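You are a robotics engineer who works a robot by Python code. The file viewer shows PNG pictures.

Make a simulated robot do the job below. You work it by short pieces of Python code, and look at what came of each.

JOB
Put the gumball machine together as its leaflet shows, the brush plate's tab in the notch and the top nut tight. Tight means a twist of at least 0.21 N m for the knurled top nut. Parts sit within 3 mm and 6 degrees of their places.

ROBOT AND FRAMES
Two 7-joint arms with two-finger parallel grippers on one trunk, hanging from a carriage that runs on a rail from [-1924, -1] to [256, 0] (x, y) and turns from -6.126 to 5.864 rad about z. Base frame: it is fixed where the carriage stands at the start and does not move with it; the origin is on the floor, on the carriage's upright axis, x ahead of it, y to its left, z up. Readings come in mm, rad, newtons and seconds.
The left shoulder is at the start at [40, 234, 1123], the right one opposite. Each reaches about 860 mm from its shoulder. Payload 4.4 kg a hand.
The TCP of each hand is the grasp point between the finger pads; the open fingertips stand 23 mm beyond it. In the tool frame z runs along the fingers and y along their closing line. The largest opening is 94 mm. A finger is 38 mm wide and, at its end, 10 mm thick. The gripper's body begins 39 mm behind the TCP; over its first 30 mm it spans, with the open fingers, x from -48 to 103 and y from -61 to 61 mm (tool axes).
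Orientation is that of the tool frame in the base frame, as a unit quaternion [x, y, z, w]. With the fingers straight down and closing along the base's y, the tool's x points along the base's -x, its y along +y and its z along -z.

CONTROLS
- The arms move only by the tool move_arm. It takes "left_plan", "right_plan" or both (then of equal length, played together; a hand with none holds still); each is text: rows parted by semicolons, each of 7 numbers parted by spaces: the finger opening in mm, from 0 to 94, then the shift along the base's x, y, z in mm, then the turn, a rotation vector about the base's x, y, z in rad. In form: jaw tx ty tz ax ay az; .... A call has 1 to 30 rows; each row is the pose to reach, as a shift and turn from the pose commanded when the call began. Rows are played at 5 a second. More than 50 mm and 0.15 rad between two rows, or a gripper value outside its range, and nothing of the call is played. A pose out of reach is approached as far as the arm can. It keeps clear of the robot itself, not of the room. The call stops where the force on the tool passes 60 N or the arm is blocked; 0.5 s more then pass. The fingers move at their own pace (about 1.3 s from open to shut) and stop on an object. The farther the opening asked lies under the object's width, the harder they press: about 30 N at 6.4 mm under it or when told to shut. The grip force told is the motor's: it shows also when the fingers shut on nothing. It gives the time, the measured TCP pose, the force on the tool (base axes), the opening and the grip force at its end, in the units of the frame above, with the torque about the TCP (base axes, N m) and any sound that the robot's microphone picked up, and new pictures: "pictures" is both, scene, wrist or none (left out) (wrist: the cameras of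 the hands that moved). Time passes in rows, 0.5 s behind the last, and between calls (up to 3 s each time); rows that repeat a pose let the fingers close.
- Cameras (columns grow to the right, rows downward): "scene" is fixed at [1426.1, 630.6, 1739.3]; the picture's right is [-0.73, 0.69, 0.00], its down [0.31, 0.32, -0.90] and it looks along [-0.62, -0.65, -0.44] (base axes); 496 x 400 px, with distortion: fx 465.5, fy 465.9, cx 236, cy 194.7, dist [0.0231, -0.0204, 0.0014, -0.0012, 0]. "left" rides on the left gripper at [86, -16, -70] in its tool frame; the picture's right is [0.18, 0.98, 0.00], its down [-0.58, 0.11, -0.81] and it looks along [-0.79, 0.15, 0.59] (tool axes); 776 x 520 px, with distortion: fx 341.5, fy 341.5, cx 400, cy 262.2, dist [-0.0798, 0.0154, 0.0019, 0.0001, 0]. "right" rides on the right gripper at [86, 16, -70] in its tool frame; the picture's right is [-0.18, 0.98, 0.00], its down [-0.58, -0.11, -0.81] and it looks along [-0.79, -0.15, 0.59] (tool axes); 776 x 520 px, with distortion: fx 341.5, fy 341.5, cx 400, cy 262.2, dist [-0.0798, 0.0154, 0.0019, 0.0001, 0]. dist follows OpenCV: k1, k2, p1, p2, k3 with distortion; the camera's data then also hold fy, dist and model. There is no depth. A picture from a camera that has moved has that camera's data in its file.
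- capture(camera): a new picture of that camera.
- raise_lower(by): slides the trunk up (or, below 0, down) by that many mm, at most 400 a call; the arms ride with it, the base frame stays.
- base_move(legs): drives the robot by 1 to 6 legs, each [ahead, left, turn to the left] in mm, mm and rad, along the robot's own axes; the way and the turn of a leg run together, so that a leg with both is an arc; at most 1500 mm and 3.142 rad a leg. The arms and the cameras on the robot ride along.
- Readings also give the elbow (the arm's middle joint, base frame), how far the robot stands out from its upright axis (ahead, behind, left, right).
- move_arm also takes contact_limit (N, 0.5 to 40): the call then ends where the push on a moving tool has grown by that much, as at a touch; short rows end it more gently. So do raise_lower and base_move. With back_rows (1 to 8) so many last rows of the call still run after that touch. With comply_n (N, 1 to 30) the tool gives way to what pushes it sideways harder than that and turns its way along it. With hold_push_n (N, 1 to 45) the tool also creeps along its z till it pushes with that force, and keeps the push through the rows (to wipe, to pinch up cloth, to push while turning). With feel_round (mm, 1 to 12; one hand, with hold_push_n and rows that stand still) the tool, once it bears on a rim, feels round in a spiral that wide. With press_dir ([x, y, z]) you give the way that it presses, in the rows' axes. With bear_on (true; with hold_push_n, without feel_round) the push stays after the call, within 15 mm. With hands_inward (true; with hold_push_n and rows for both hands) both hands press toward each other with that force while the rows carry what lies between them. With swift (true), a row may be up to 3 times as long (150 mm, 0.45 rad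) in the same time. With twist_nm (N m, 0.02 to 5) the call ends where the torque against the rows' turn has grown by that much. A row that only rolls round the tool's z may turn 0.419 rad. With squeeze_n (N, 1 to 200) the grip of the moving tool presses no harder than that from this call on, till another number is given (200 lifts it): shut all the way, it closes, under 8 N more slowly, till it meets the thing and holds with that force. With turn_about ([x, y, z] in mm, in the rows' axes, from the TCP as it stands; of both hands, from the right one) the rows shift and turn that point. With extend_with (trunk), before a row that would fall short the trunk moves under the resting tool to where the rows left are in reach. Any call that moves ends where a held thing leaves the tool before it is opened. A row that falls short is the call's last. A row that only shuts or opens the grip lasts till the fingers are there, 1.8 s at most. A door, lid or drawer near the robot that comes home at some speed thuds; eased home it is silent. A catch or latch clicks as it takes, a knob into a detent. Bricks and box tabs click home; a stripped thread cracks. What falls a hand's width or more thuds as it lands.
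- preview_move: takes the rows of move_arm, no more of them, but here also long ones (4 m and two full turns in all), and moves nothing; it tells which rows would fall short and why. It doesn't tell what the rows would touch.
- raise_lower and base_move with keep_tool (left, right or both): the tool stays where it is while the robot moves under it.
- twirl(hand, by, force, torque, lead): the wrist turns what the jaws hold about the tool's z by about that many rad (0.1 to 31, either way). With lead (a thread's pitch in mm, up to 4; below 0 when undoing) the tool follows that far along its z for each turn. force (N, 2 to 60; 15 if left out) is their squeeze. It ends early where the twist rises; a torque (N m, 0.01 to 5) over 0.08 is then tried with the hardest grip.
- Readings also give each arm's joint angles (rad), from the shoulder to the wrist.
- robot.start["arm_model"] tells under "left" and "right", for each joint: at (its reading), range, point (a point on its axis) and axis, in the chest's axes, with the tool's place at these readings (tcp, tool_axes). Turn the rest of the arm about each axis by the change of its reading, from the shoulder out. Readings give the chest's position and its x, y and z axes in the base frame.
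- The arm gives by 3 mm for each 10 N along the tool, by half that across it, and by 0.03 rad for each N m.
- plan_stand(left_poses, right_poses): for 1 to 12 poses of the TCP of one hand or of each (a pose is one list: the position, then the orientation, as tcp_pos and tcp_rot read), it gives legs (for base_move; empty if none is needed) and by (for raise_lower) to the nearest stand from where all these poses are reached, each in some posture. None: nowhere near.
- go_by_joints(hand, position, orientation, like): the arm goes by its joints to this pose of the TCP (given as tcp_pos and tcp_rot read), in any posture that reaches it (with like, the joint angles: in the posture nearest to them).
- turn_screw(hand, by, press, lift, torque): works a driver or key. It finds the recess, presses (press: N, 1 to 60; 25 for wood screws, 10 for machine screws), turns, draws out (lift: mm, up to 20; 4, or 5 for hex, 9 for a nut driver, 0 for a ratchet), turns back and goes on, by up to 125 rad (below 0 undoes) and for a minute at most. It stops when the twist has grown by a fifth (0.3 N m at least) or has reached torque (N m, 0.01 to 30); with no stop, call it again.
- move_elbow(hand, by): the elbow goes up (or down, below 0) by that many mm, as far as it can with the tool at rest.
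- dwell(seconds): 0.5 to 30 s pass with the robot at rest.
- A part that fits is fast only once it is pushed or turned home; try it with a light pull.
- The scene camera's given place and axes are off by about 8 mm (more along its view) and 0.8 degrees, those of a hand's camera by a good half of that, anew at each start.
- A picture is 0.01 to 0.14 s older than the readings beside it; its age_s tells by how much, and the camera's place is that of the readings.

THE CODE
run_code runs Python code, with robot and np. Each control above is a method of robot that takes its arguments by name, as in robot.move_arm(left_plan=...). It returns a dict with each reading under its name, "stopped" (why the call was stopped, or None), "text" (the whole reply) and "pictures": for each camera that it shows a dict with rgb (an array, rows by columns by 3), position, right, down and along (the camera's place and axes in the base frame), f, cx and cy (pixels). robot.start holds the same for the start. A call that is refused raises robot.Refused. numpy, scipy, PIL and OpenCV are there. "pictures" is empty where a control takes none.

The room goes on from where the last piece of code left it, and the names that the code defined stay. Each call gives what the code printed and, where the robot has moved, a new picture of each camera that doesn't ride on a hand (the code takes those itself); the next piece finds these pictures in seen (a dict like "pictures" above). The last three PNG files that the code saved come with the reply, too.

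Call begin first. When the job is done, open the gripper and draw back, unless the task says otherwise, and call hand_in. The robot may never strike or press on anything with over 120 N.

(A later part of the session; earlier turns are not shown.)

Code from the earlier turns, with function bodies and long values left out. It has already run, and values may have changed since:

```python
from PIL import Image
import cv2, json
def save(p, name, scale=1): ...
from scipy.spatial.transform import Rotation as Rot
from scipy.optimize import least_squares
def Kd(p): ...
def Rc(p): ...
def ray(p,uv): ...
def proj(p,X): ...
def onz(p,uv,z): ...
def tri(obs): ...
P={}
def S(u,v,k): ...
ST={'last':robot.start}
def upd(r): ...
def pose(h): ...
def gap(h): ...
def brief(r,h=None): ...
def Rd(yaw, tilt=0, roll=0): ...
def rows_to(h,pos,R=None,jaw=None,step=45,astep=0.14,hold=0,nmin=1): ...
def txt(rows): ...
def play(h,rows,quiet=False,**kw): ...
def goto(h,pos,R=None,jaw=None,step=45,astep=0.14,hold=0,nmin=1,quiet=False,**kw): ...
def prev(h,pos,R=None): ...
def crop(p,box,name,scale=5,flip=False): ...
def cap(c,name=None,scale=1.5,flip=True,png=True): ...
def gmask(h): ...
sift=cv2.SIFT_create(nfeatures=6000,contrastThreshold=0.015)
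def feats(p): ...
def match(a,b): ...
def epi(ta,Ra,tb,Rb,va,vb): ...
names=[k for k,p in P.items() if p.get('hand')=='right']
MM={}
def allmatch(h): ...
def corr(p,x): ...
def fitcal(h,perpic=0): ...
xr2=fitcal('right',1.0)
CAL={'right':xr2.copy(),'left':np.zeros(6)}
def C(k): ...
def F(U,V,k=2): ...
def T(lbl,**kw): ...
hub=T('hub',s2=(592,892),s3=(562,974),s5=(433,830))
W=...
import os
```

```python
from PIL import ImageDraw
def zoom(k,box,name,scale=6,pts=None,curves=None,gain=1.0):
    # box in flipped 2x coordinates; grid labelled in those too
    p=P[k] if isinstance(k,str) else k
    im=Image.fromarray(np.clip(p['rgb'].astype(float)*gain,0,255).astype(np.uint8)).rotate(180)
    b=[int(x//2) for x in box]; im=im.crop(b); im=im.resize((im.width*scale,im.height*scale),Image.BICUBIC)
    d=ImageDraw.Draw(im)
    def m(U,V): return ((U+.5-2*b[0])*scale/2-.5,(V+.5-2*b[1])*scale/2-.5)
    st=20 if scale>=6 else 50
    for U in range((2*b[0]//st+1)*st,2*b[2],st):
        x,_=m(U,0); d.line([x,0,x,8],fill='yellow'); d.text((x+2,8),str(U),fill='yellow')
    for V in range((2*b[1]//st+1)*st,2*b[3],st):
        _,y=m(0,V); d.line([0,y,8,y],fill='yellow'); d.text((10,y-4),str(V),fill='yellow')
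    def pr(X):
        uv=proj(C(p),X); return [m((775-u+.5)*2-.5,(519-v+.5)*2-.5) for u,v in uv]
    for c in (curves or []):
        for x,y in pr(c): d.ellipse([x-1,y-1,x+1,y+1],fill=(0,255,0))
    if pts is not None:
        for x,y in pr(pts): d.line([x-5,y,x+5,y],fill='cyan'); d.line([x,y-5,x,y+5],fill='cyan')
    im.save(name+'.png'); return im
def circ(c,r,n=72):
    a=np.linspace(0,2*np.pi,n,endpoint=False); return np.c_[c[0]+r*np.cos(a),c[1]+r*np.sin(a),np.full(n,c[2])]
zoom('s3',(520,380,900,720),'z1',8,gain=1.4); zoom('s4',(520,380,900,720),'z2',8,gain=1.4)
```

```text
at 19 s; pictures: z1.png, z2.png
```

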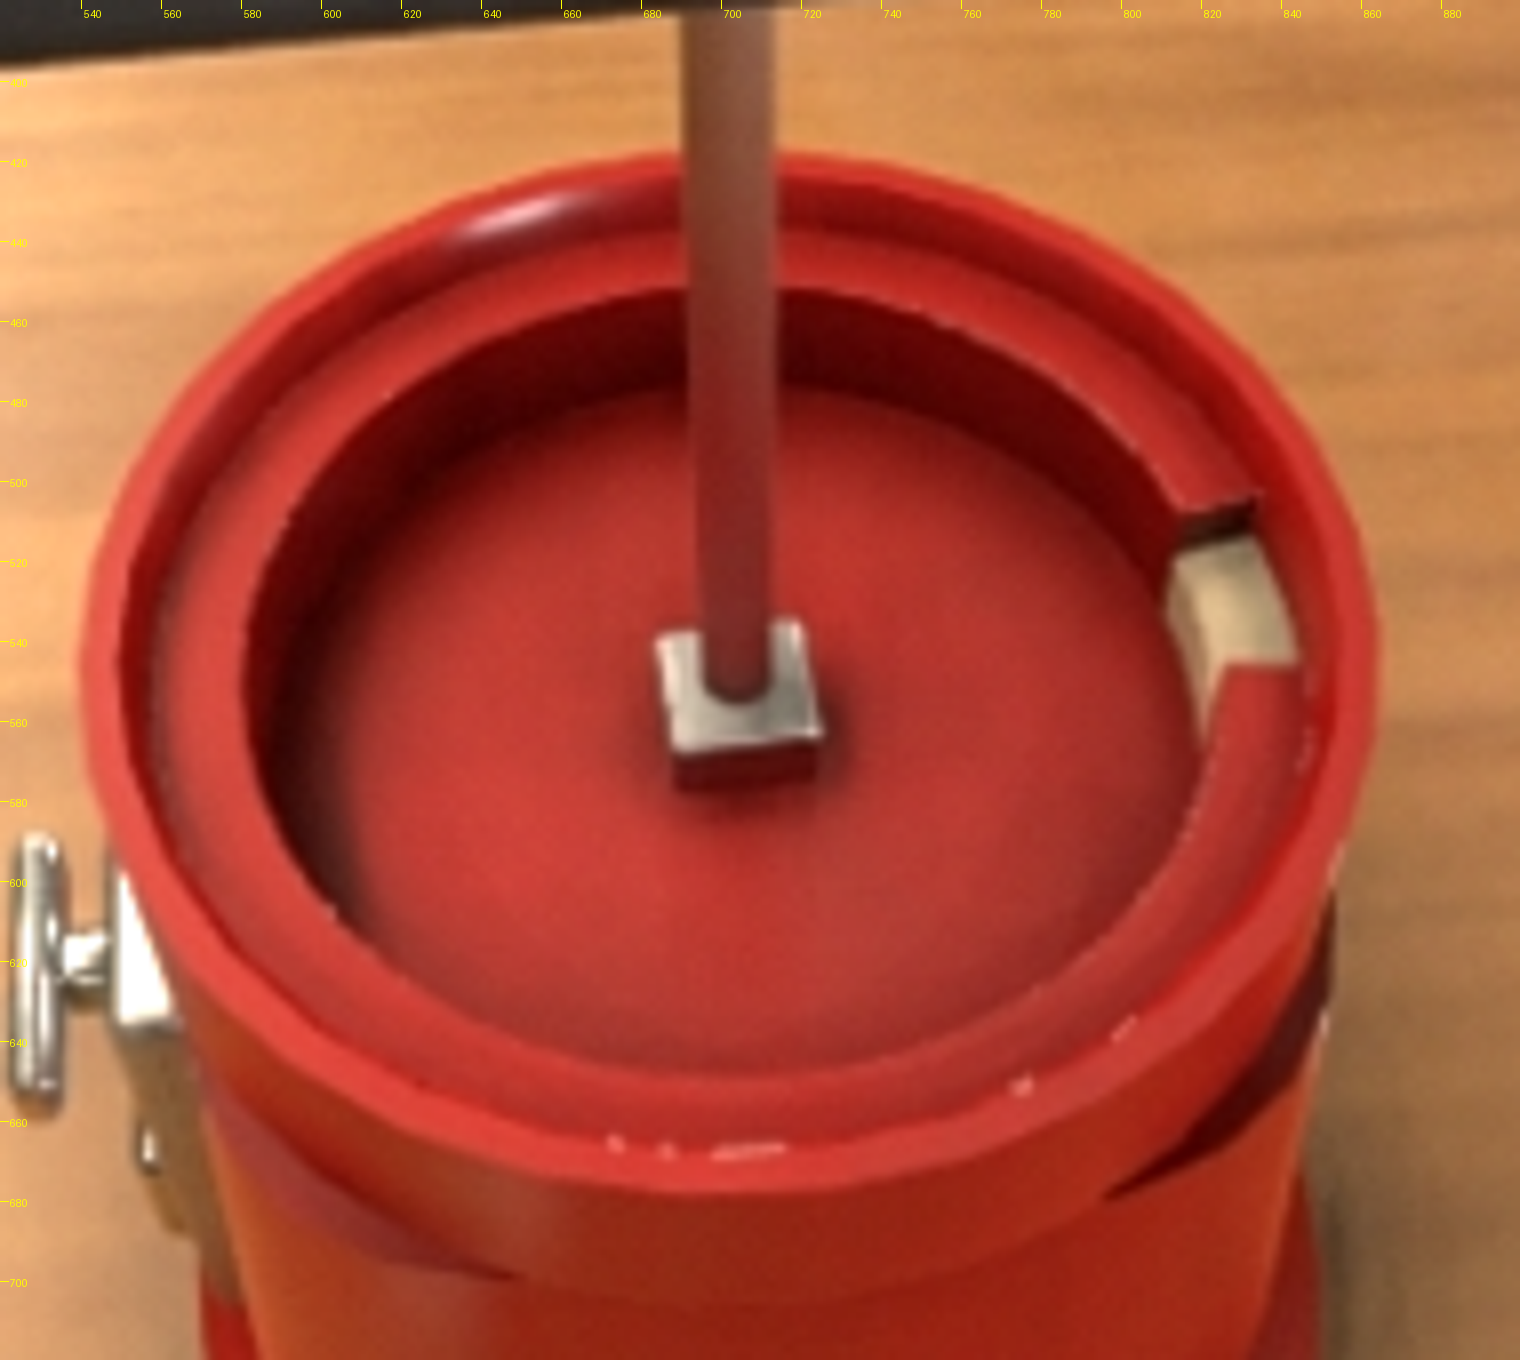

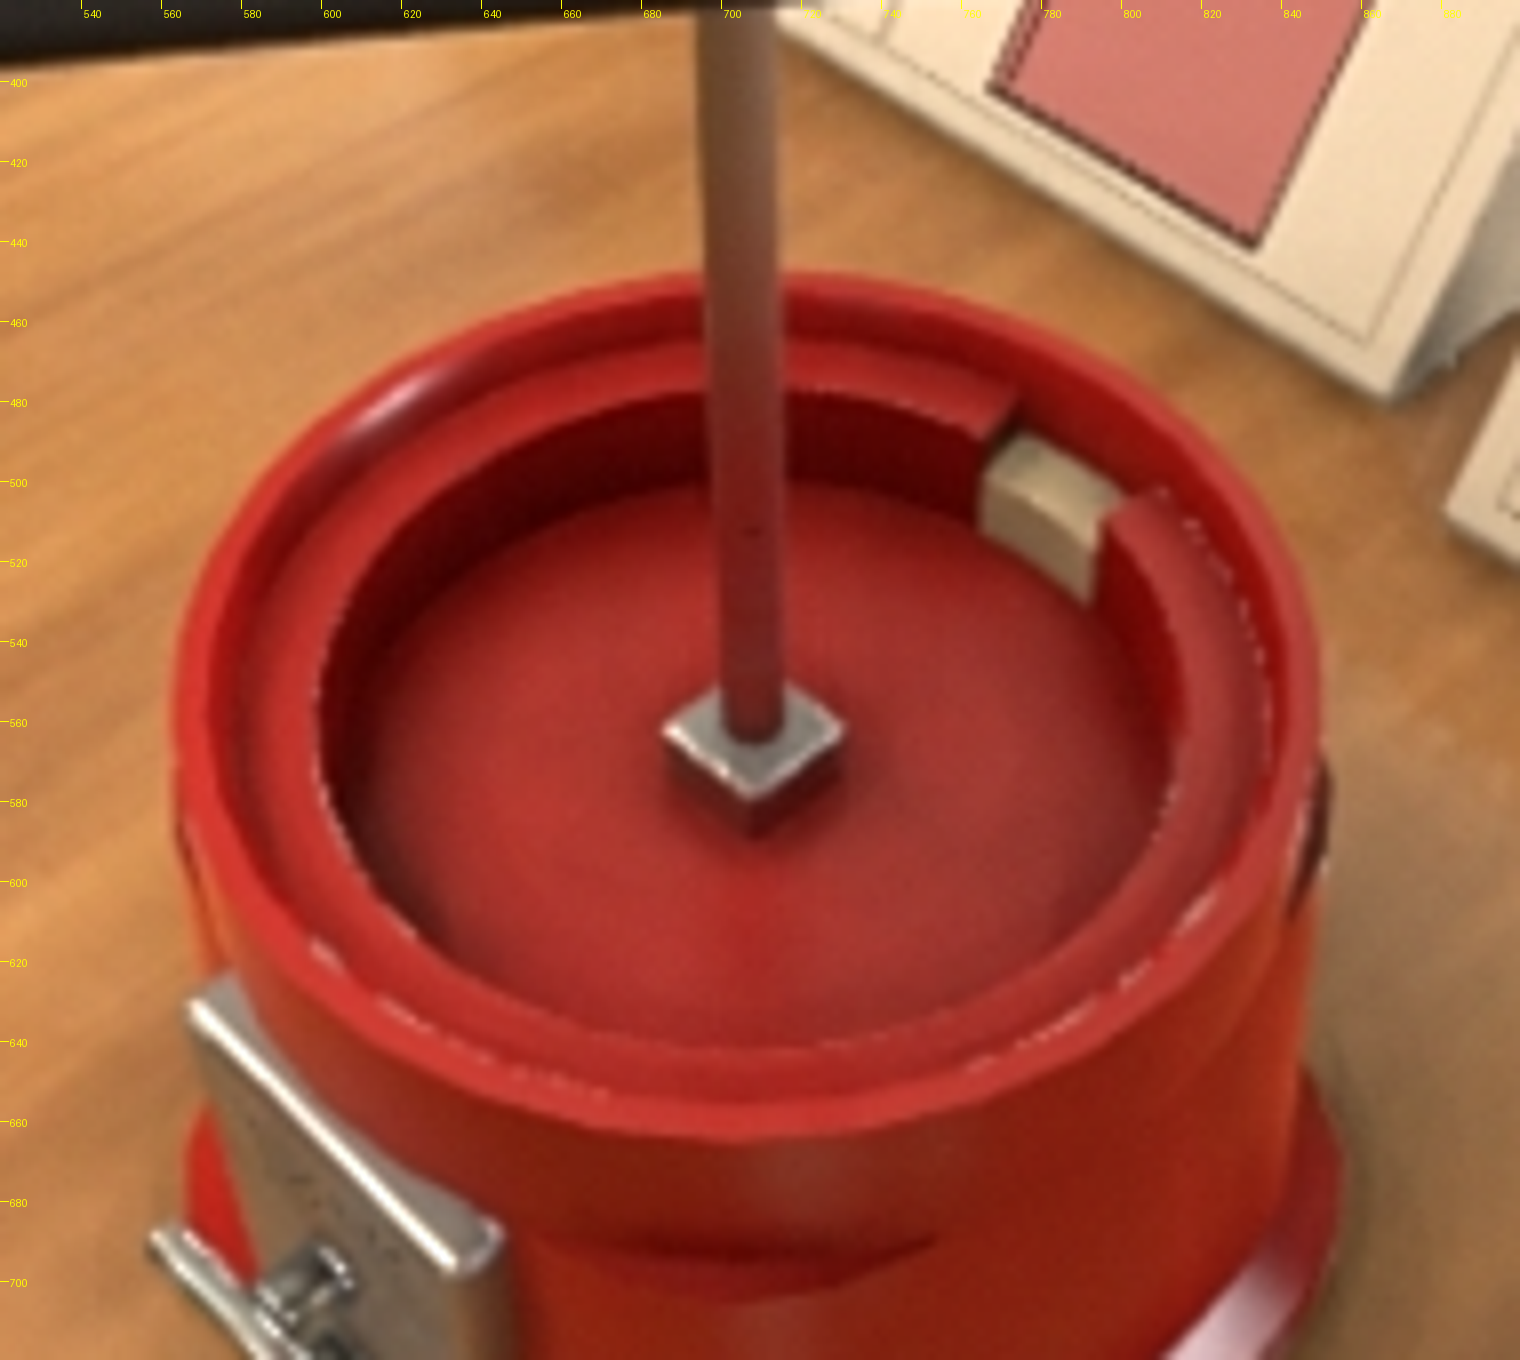

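```python
def Z(x,y,box=(520,380),sc=8): return (box[0]+(x+.5)*2/sc-.5, box[1]+(y+.5)*2/sc-.5)
a=T('sq++',s3=Z(655,635),s4=Z(662,729));b=T('sq--',s3=Z(824,737),s4=Z(846,729));c=T('sq-+',s3=Z(675,752),s4=Z(749,797));T('sq-+ bot',s3=Z(678,793),s4=Z(752,840))
print((a+b)/2, np.degrees(np.arctan2(*(a-c)[1::-1])), np.degrees(np.arctan2(*(c-b)[1::-1])))
n1=T('n in+',s3=Z(1181,514),s4=Z(981,440));n2=T('n out+',s3=Z(1257,494),s4=Z(1020,392));T('floor out+',s3=Z(1250,535),s4=Z(1018,432));T('floor in+',s3=Z(1175,552),s4=Z(980,480))
n3=T('n in-',s3=Z(1227,664),s4=Z(1107,518));n4=T('n out-',s3=Z(1303,665),s4=Z(1163,487))
def fitcirc(obs,z0,fixz=False):
    def res(x):
        o=[]
        for k,pts in obs.items():
            for q in pts:
                X=onz(C(k),F(*q),z0 if fixz else x[2]); o.append(np.hypot(*(X[:2]-x[:2]))-x[3])
        return np.array(o)
    k=list(obs)[0]; Xs=np.array([onz(C(k),F(*q),z0) for q in obs[k]])
    x=np.r_[Xs.mean(0),np.linalg.norm(Xs-Xs.mean(0),axis=1).mean()]
    o=least_squares(res,x); print('circle',o.x,'rms',np.sqrt(np.mean(o.fun**2)).round(2)); return o.x
fitcirc({'s3':[Z(*q) for q in [(80,660),(780,149),(1383,650),(720,1195),(300,312),(1150,283),(1200,1015),(300,1068)]],'s4':[Z(*q) for q in [(171,710),(790,268),(1323,700),(740,1141),(400,364),(1100,348),(1100,1048),(400,1050)]]},920)
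fitcirc({'s3':[Z(*q) for q in [(243,680),(790,287),(720,1077),(388,398),(1050,372),(1100,940),(400,983)]],'s4':[Z(*q) for q in [(318,710),(800,390),(1184,700),(740,1047),(470,465),(1100,900),(420,945)]]},915)
fitcirc({'s3':[Z(*q) for q in [(120,660),(790,177),(1340,650),(720,1153),(1130,1027),(300,1030)]],'s4':[Z(*q) for q in [(208,710),(800,294),(1288,700),(740,1103),(1000,1050),(440,1033),(320,948)]]},920)
```

```text
sq++ [1012.87 -211.3   909.07] [0.4, 0.4]
sq-- [ 997.93 -227.82  907.92] [0.3, 0.3]
sq-+ [ 997.93 -211.8   908.54] [0.1, 0.1]
sq-+ bot [ 997.8  -211.9   900.49] [0.3, 0.3]
[1005.4  -219.56  908.5 ] 1.9157328979652262 89.9999824072074
n in+ [1016.6  -270.62  915.51] [0.7, 0.7]
n out+ [1017.75 -279.51  916.96] [0.3, 0.3]
floor out+ [1017.83 -279.81  909.42] [0.3, 0.3]
floor in+ [1016.63 -270.81  908.27] [0.9, 0.9]
n in- [ 994.5  -270.31  917.36] [0.7, 0.7]
n out- [ 991.67 -277.56  919.81] [0.6, 0.6]
circle [1005.01 -219.75  924.35   66.61] rms 0.88
circle [1005.62 -219.29  917.17   51.56] rms 0.57
circle [1004.83 -219.02  924.91   62.5 ] rms 0.48
at 19 s; pictures: none, as the robot has not moved
```

```python
AM=robot.start['arm_model']
def fk(h,q,chest=None,links=False):
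    m=AM[h]; R=np.eye(3); t=np.zeros(3); pts=[]
    for i in range(7):
        a=np.array(m['axis'][i]); a=a/np.linalg.norm(a); p=np.array(m['point'][i])
        pts.append(R@p+t)
        Ri=Rot.from_rotvec(a*(q[i]-m['at'][i])).as_matrix()
        t=R@(p-Ri@p)+t; R=R@Ri
    pos=R@np.array(m['tcp'])+t; Rt=R@np.array(m['tool_axes']).T
    if chest is None: chest=(np.array(ST['last']['chest position']),np.array(ST['last']['chest axes']).T)
    c,A=chest
    if links: return A@pos+c,Rot.from_matrix(A@Rt),[A@p+c for p in pts]
    return A@pos+c,Rot.from_matrix(A@Rt)
for h in ['left','right']:
    p_,R_=fk(h,ST['last'][h+'_joint angles']); print(p_-pose(h)[0],(R_*pose(h)[1].inv()).as_rotvec()*1000)
r=goto('right',[780,-150,1040],Rd(-90,0))
r=goto('right',[780,-150,1040],Rd(0,0))
rows=[[94,0,0,0,0,0,a] for a in np.linspace(0,np.radians(270),13)[1:]]
print(robot.preview_move(left_plan=txt(rows))['text'])
```

```text
[ 0.04 -1.31  1.05] [-3.15  0.06 -0.39]
[ 0.33  0.32 -0.62] [ 0.75  3.17 -1.64]
right pos [781.2, -150.6, 1040.3] z [0.0, -0.003, -1.0] yaw -89.8 F [0.7, 0.1, -0.2] M [-0.01, -0.01, 0.01] gap 94.0 gf 0.1
  > right joints allow a turn about the tool's z of: [3.665, -2.443]
right pos [778.3, -148.8, 1039.7] z [0.0, 0.0, -1.0] yaw -0.2 F [0.1, 1.0, -0.2] M [0.0, 0.02, 0.01] gap 94.0 gf 0.1
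  > right joints allow a turn about the tool's z of: [5.236, -0.873]
every row is in reach
at 24 s; pictures: scene
```

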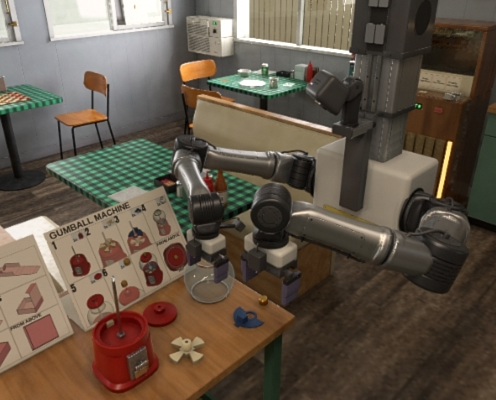

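```python
r=play('left',rows)
prev('left',[770,60,1090],Rd(-90,45))
r=goto('left',[770,60,1090],Rd(-90,45))
print(r['left_joint angles'])
cap('left','g1',2);
```

```text
left pos [843.9, 123.4, 1165.5] z [0.0, -0.003, -1.0] yaw -89.9 F [0.4, 0.5, -0.1] M [-0.01, 0.01, 0.02] gap 94.0 gf 0.2
  > left joints allow a turn about the tool's z of: [5.411, -0.873]
every row is in reach
left pos [769.1, 58.1, 1091.5] z [0.001, -0.706, -0.708] yaw -89.9 F [-0.6, 0.4, -0.2] M [0.0, 0.01, 0.03] gap 94.0 gf 0.1
  > left joints allow a turn about the tool's z of: [5.76, -1.396]
[1.932, 0.67, -1.827, 1.784, -0.822, 0.831, 2.431]
at 28 s; pictures: scene, g1.png
```

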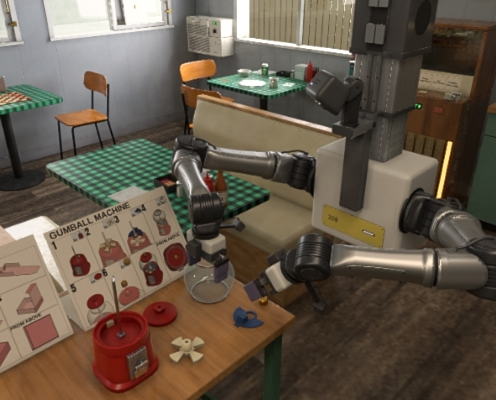

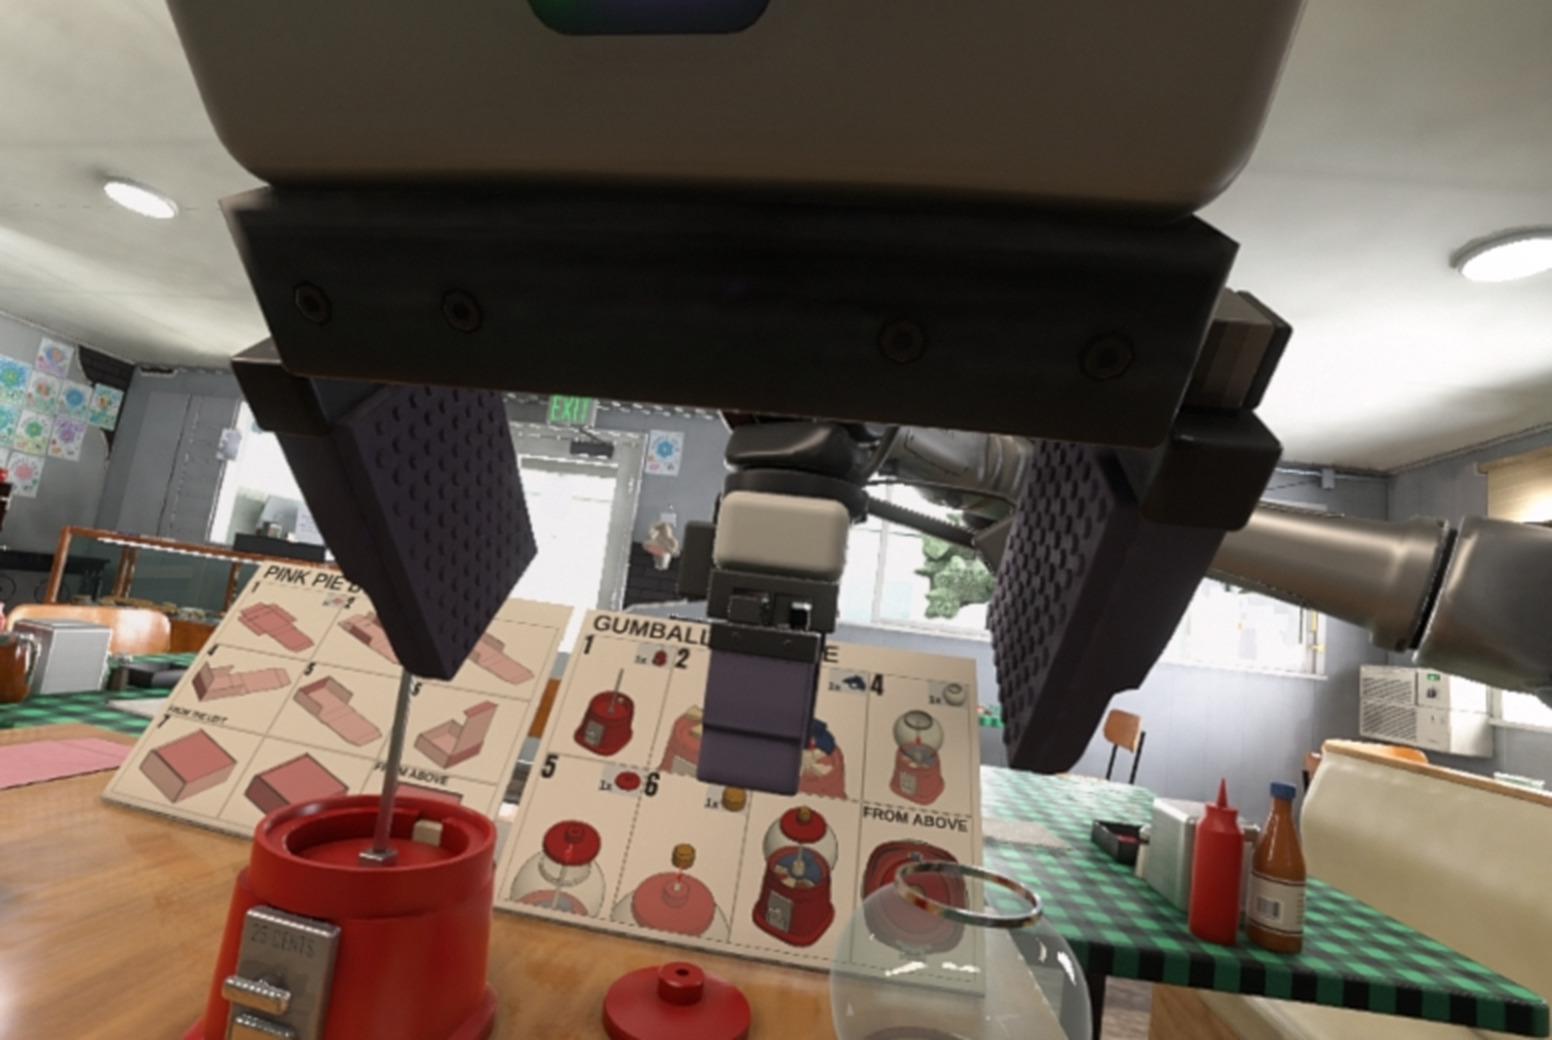

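```python
r=goto('left',[750,30,1110],Rd(-95,52))
cap('left','g2',png=False)
tp,tR=pose('right')
g=[tp+tR.apply([x,0,z]) for x in range(-60,121,20) for z in range(-160,41,20)]
zoom('g2',(560,380,1100,900),'z1',6,pts=np.array(g),gain=2.0)
zoom('g1',(560,380,1100,900),'z2',6,pts=np.array(g),gain=2.0);
```

```text
left pos [751.0, 30.7, 1110.2] z [-0.073, -0.782, -0.619] yaw -95.3 F [-0.5, -0.6, 0.4] M [0.01, 0.0, 0.02] gap 94.0 gf 0.0
  > left joints allow a turn about the tool's z of: [5.585, -1.571]
at 29 s; pictures: scene, z1.png, z2.png
```

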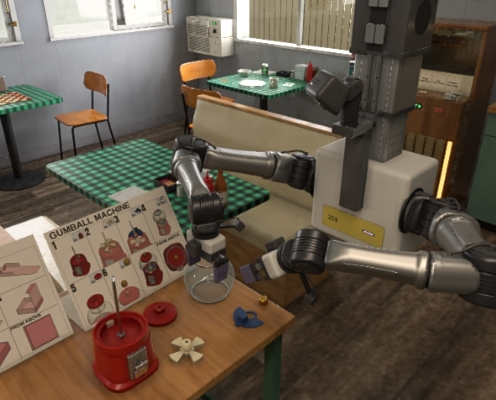

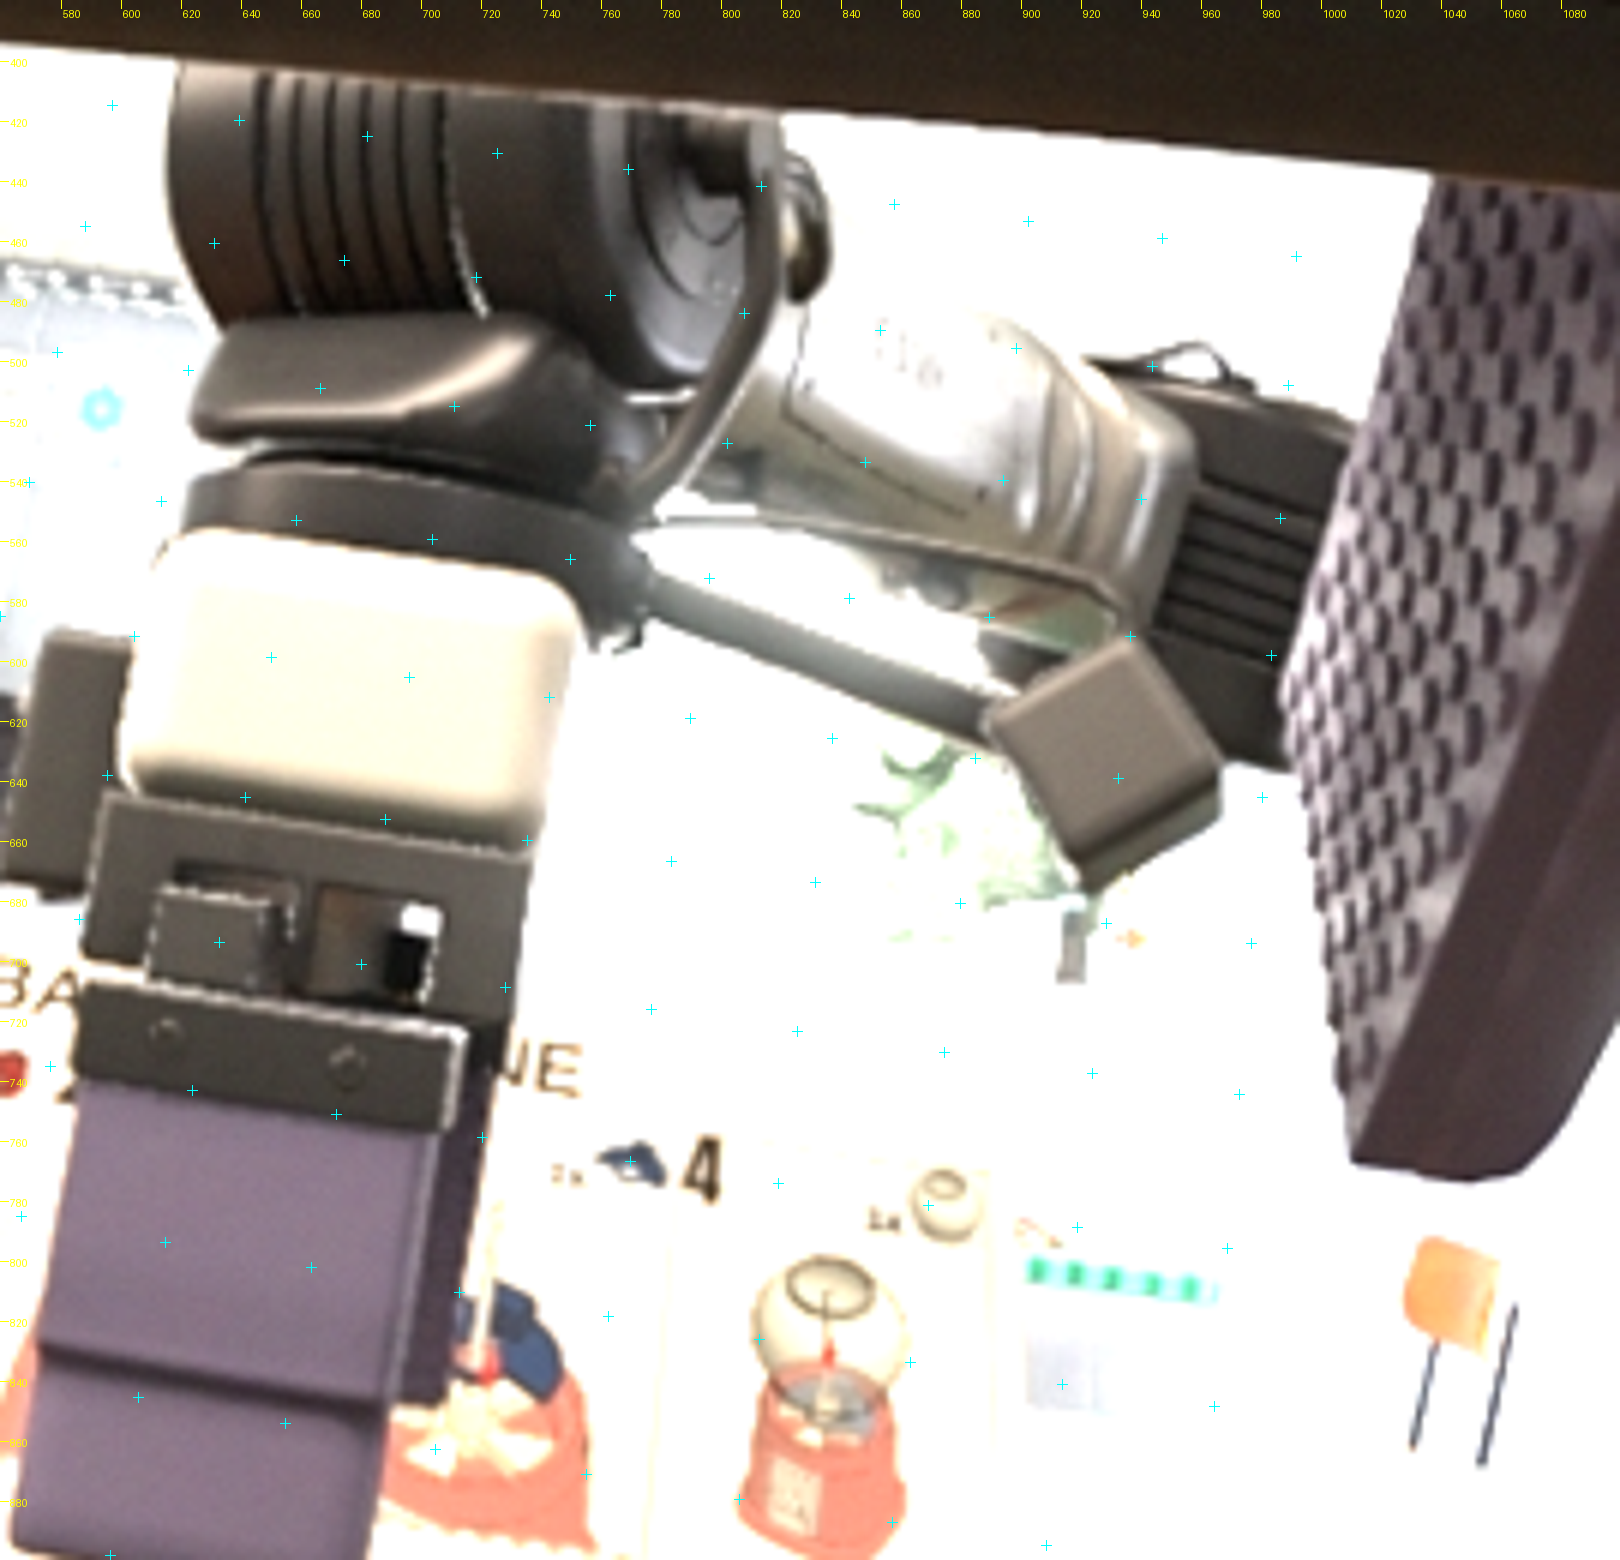

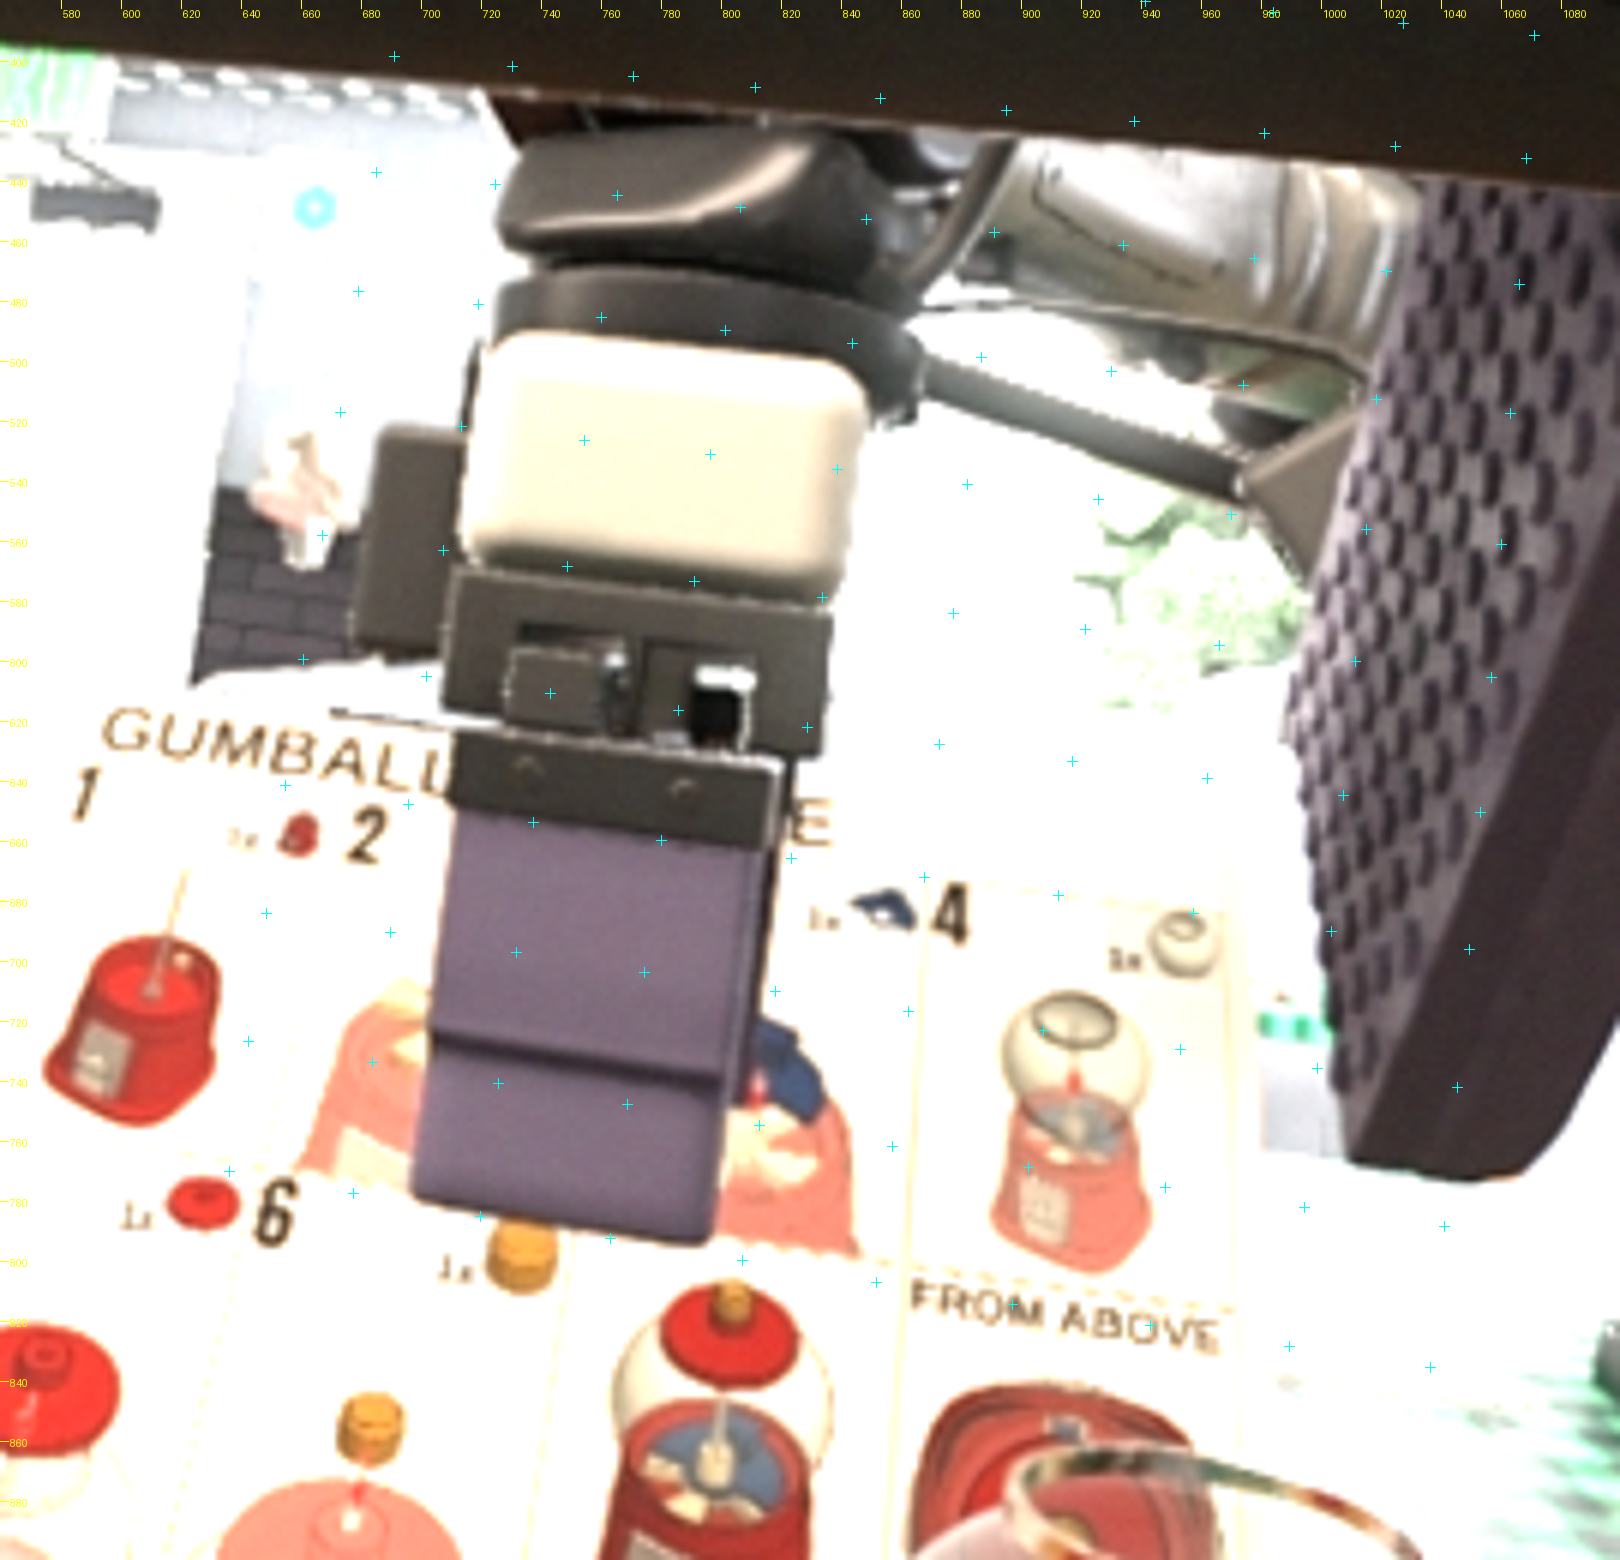

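```python
# nominal mounts from the average of readings
MT={}
for h in ['left','right']:
    ps=[p for p in P.values() if p.get('hand')==h and 'tR' in p]
    MT[h]=(np.mean([p['tR'].inv().apply(p['position']-p['tp']) for p in ps],0), Rot.from_matrix([p['tR'].inv().as_matrix()@Rc(p) for p in ps]).mean())
    print(h,MT[h][0],MT[h][1].as_matrix().T.round(4).tolist())
def mount(h):
    sg=1 if h=='right' else -1
    t=np.array([86,16.*sg,-70]); 
    a=np.array([-0.7925,-0.1483*sg,0.5916]); a/=np.linalg.norm(a); rr=np.cross(a,[0,0,1]);rr/=np.linalg.norm(rr); rr*=np.sign(rr[1]); d=np.cross(a,rr)
    return t,np.array([rr,d,a]).T
print(mount('right'))
def toolcam(k,cal=None):
    p=P[k] if isinstance(k,str) else k
    q=dict(p); t,R=mount(p['hand']); q['position']=t; q['right'],q['down'],q['along']=R.T
    t,R=corr(q,CAL[p['hand']] if cal is None else cal); q['position']=t; q['right'],q['down'],q['along']=R.T
    q.pop('hand'); return q
pts=np.array([[x,y,z] for x in(-19,19) for y in (-57,-47,47,57) for z in (23,)]+[[x,y,z] for x in(-19,19) for y in (-47,47) for z in (0,-23)])
zoom(toolcam('s3'),(300,400,1200,800),'z1',4,pts=pts,gain=1.5)
zoom(toolcam('g1'),(300,400,1200,800),'z2',4,pts=pts,gain=1.5)
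print(robot.plan_stand(right_poses=[[862,-134,845,*Rd(-90,50).as_quat()],[995,-220,945,*Rd(0,50).as_quat()],[995,-220,1130,*Rd(0,50).as_quat()],[1005,-220,1130,*Rd(0,0).as_quat()]])['text'])
```

```text
left [ 85.77 -17.08 -69.88] [[0.1841, 0.9829, -0.0008], [-0.582, 0.1084, -0.8059], [-0.792, 0.1489, 0.592]]
right [ 85.84  15.67 -69.43] [[-0.1844, 0.9828, 0.0013], [-0.5811, -0.108, -0.8066], [-0.7926, -0.1495, 0.5911]]
(array([ 86.,  16., -70.]), array([[-0.18, -0.58, -0.79],
       [ 0.98, -0.11, -0.15],
       [ 0.  , -0.81,  0.59]]))
legs: [[0.0, 0.0, 0.524]]
by: 100.0
at 29 s; pictures: scene, z1.png, z2.png
```

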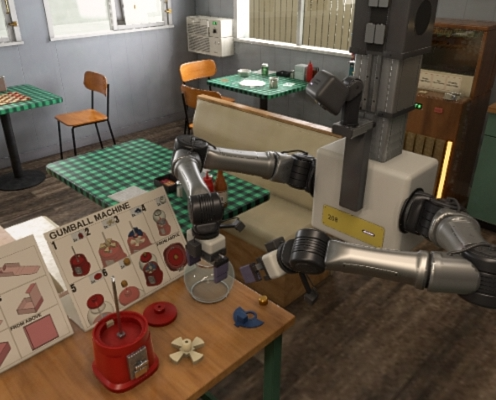

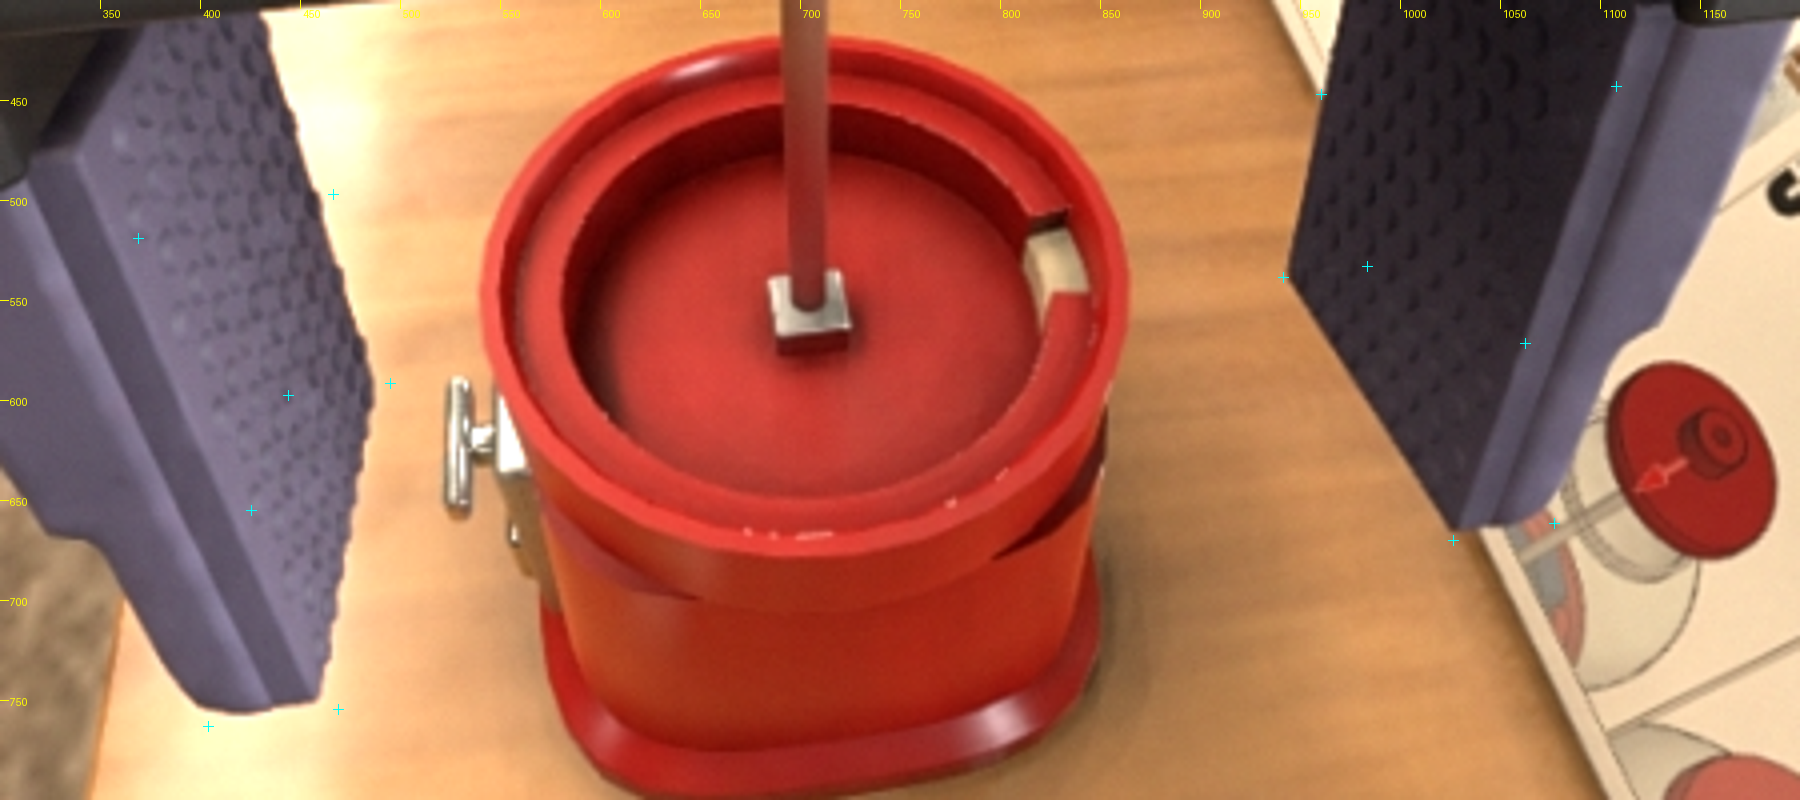

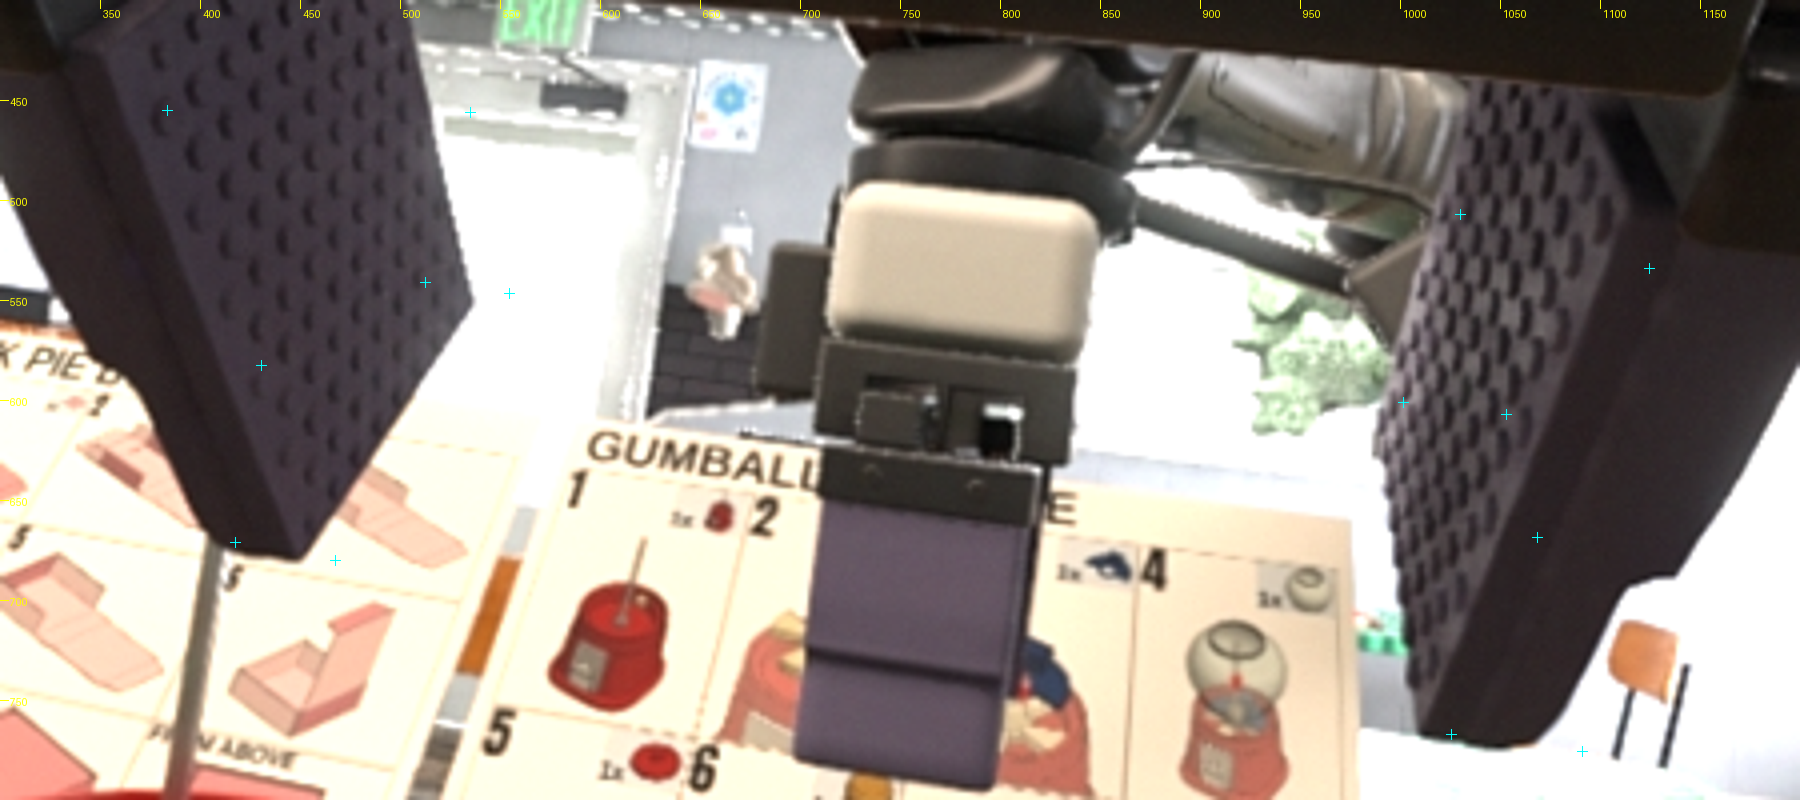

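```python
def ok(h,pos,R=None):
    rows=rows_to(h,pos,R)
    t=robot.preview_move(**{h+'_plan':txt(rows[:30])})['text']
    if 'every row is in reach' not in t: print('PREVIEW',pos,t); return False
    return True
def go(h,pos,R=None,**kw):
    assert ok(h,pos,R)
    return goto(h,pos,R,**kw)
r=go('right',[700,-360,1160],Rd(-20,0))
r=go('left',[860,0,1120],Rd(-90,20)); cap('left','l1',2); print(r['left_joint angles'])
r=go('left',[800,-60,1000],Rd(-100,0)); cap('left','l2',png=False); print(r['left_joint angles'])
r=go('left',[720,-60,980],Rd(-140,-15)); cap('left','l3',2); print(r['left_joint angles'])
```

```text
right pos [698.4, -361.4, 1160.1] z [-0.004, 0.003, -1.0] yaw -19.8 F [0.4, -0.5, -1.3] M [0.01, 0.03, 0.0] gap 94.0 gf 0.1
  > right joints allow a turn about the tool's z of: [5.236, -0.873]
left pos [860.0, -0.9, 1118.9] z [-0.001, -0.345, -0.938] yaw -90.3 F [0.6, -0.7, -0.5] M [0.01, -0.03, -0.01] gap 94.0 gf 0.0
  > left joints allow a turn about the tool's z of: [5.585, -0.873]
[2.011, 0.223, -1.918, 1.192, -0.852, 1.251, 2.405]
left pos [799.8, -61.5, 1000.4] z [0.007, 0.001, -1.0] yaw -99.5 F [0.3, 0.6, -0.4] M [-0.01, 0.01, 0.01] gap 94.0 gf 0.0
  > left joints allow a turn about the tool's z of: [5.585, -0.698]
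[1.993, 0.002, -2.101, 1.344, -1.007, 1.204, 2.525]
left pos [719.7, -58.8, 978.4] z [0.197, 0.168, -0.966] yaw -140.4 F [0.1, -0.5, -0.5] M [0.02, 0.01, 0.01] gap 94.0 gf 0.1
  > left joints allow a turn about the tool's z of: [5.236, -1.047]
[2.091, -0.04, -2.119, 1.7, -1.274, 1.166, 2.238]
at 35 s; pictures: scene, l1.png, l3.png
```

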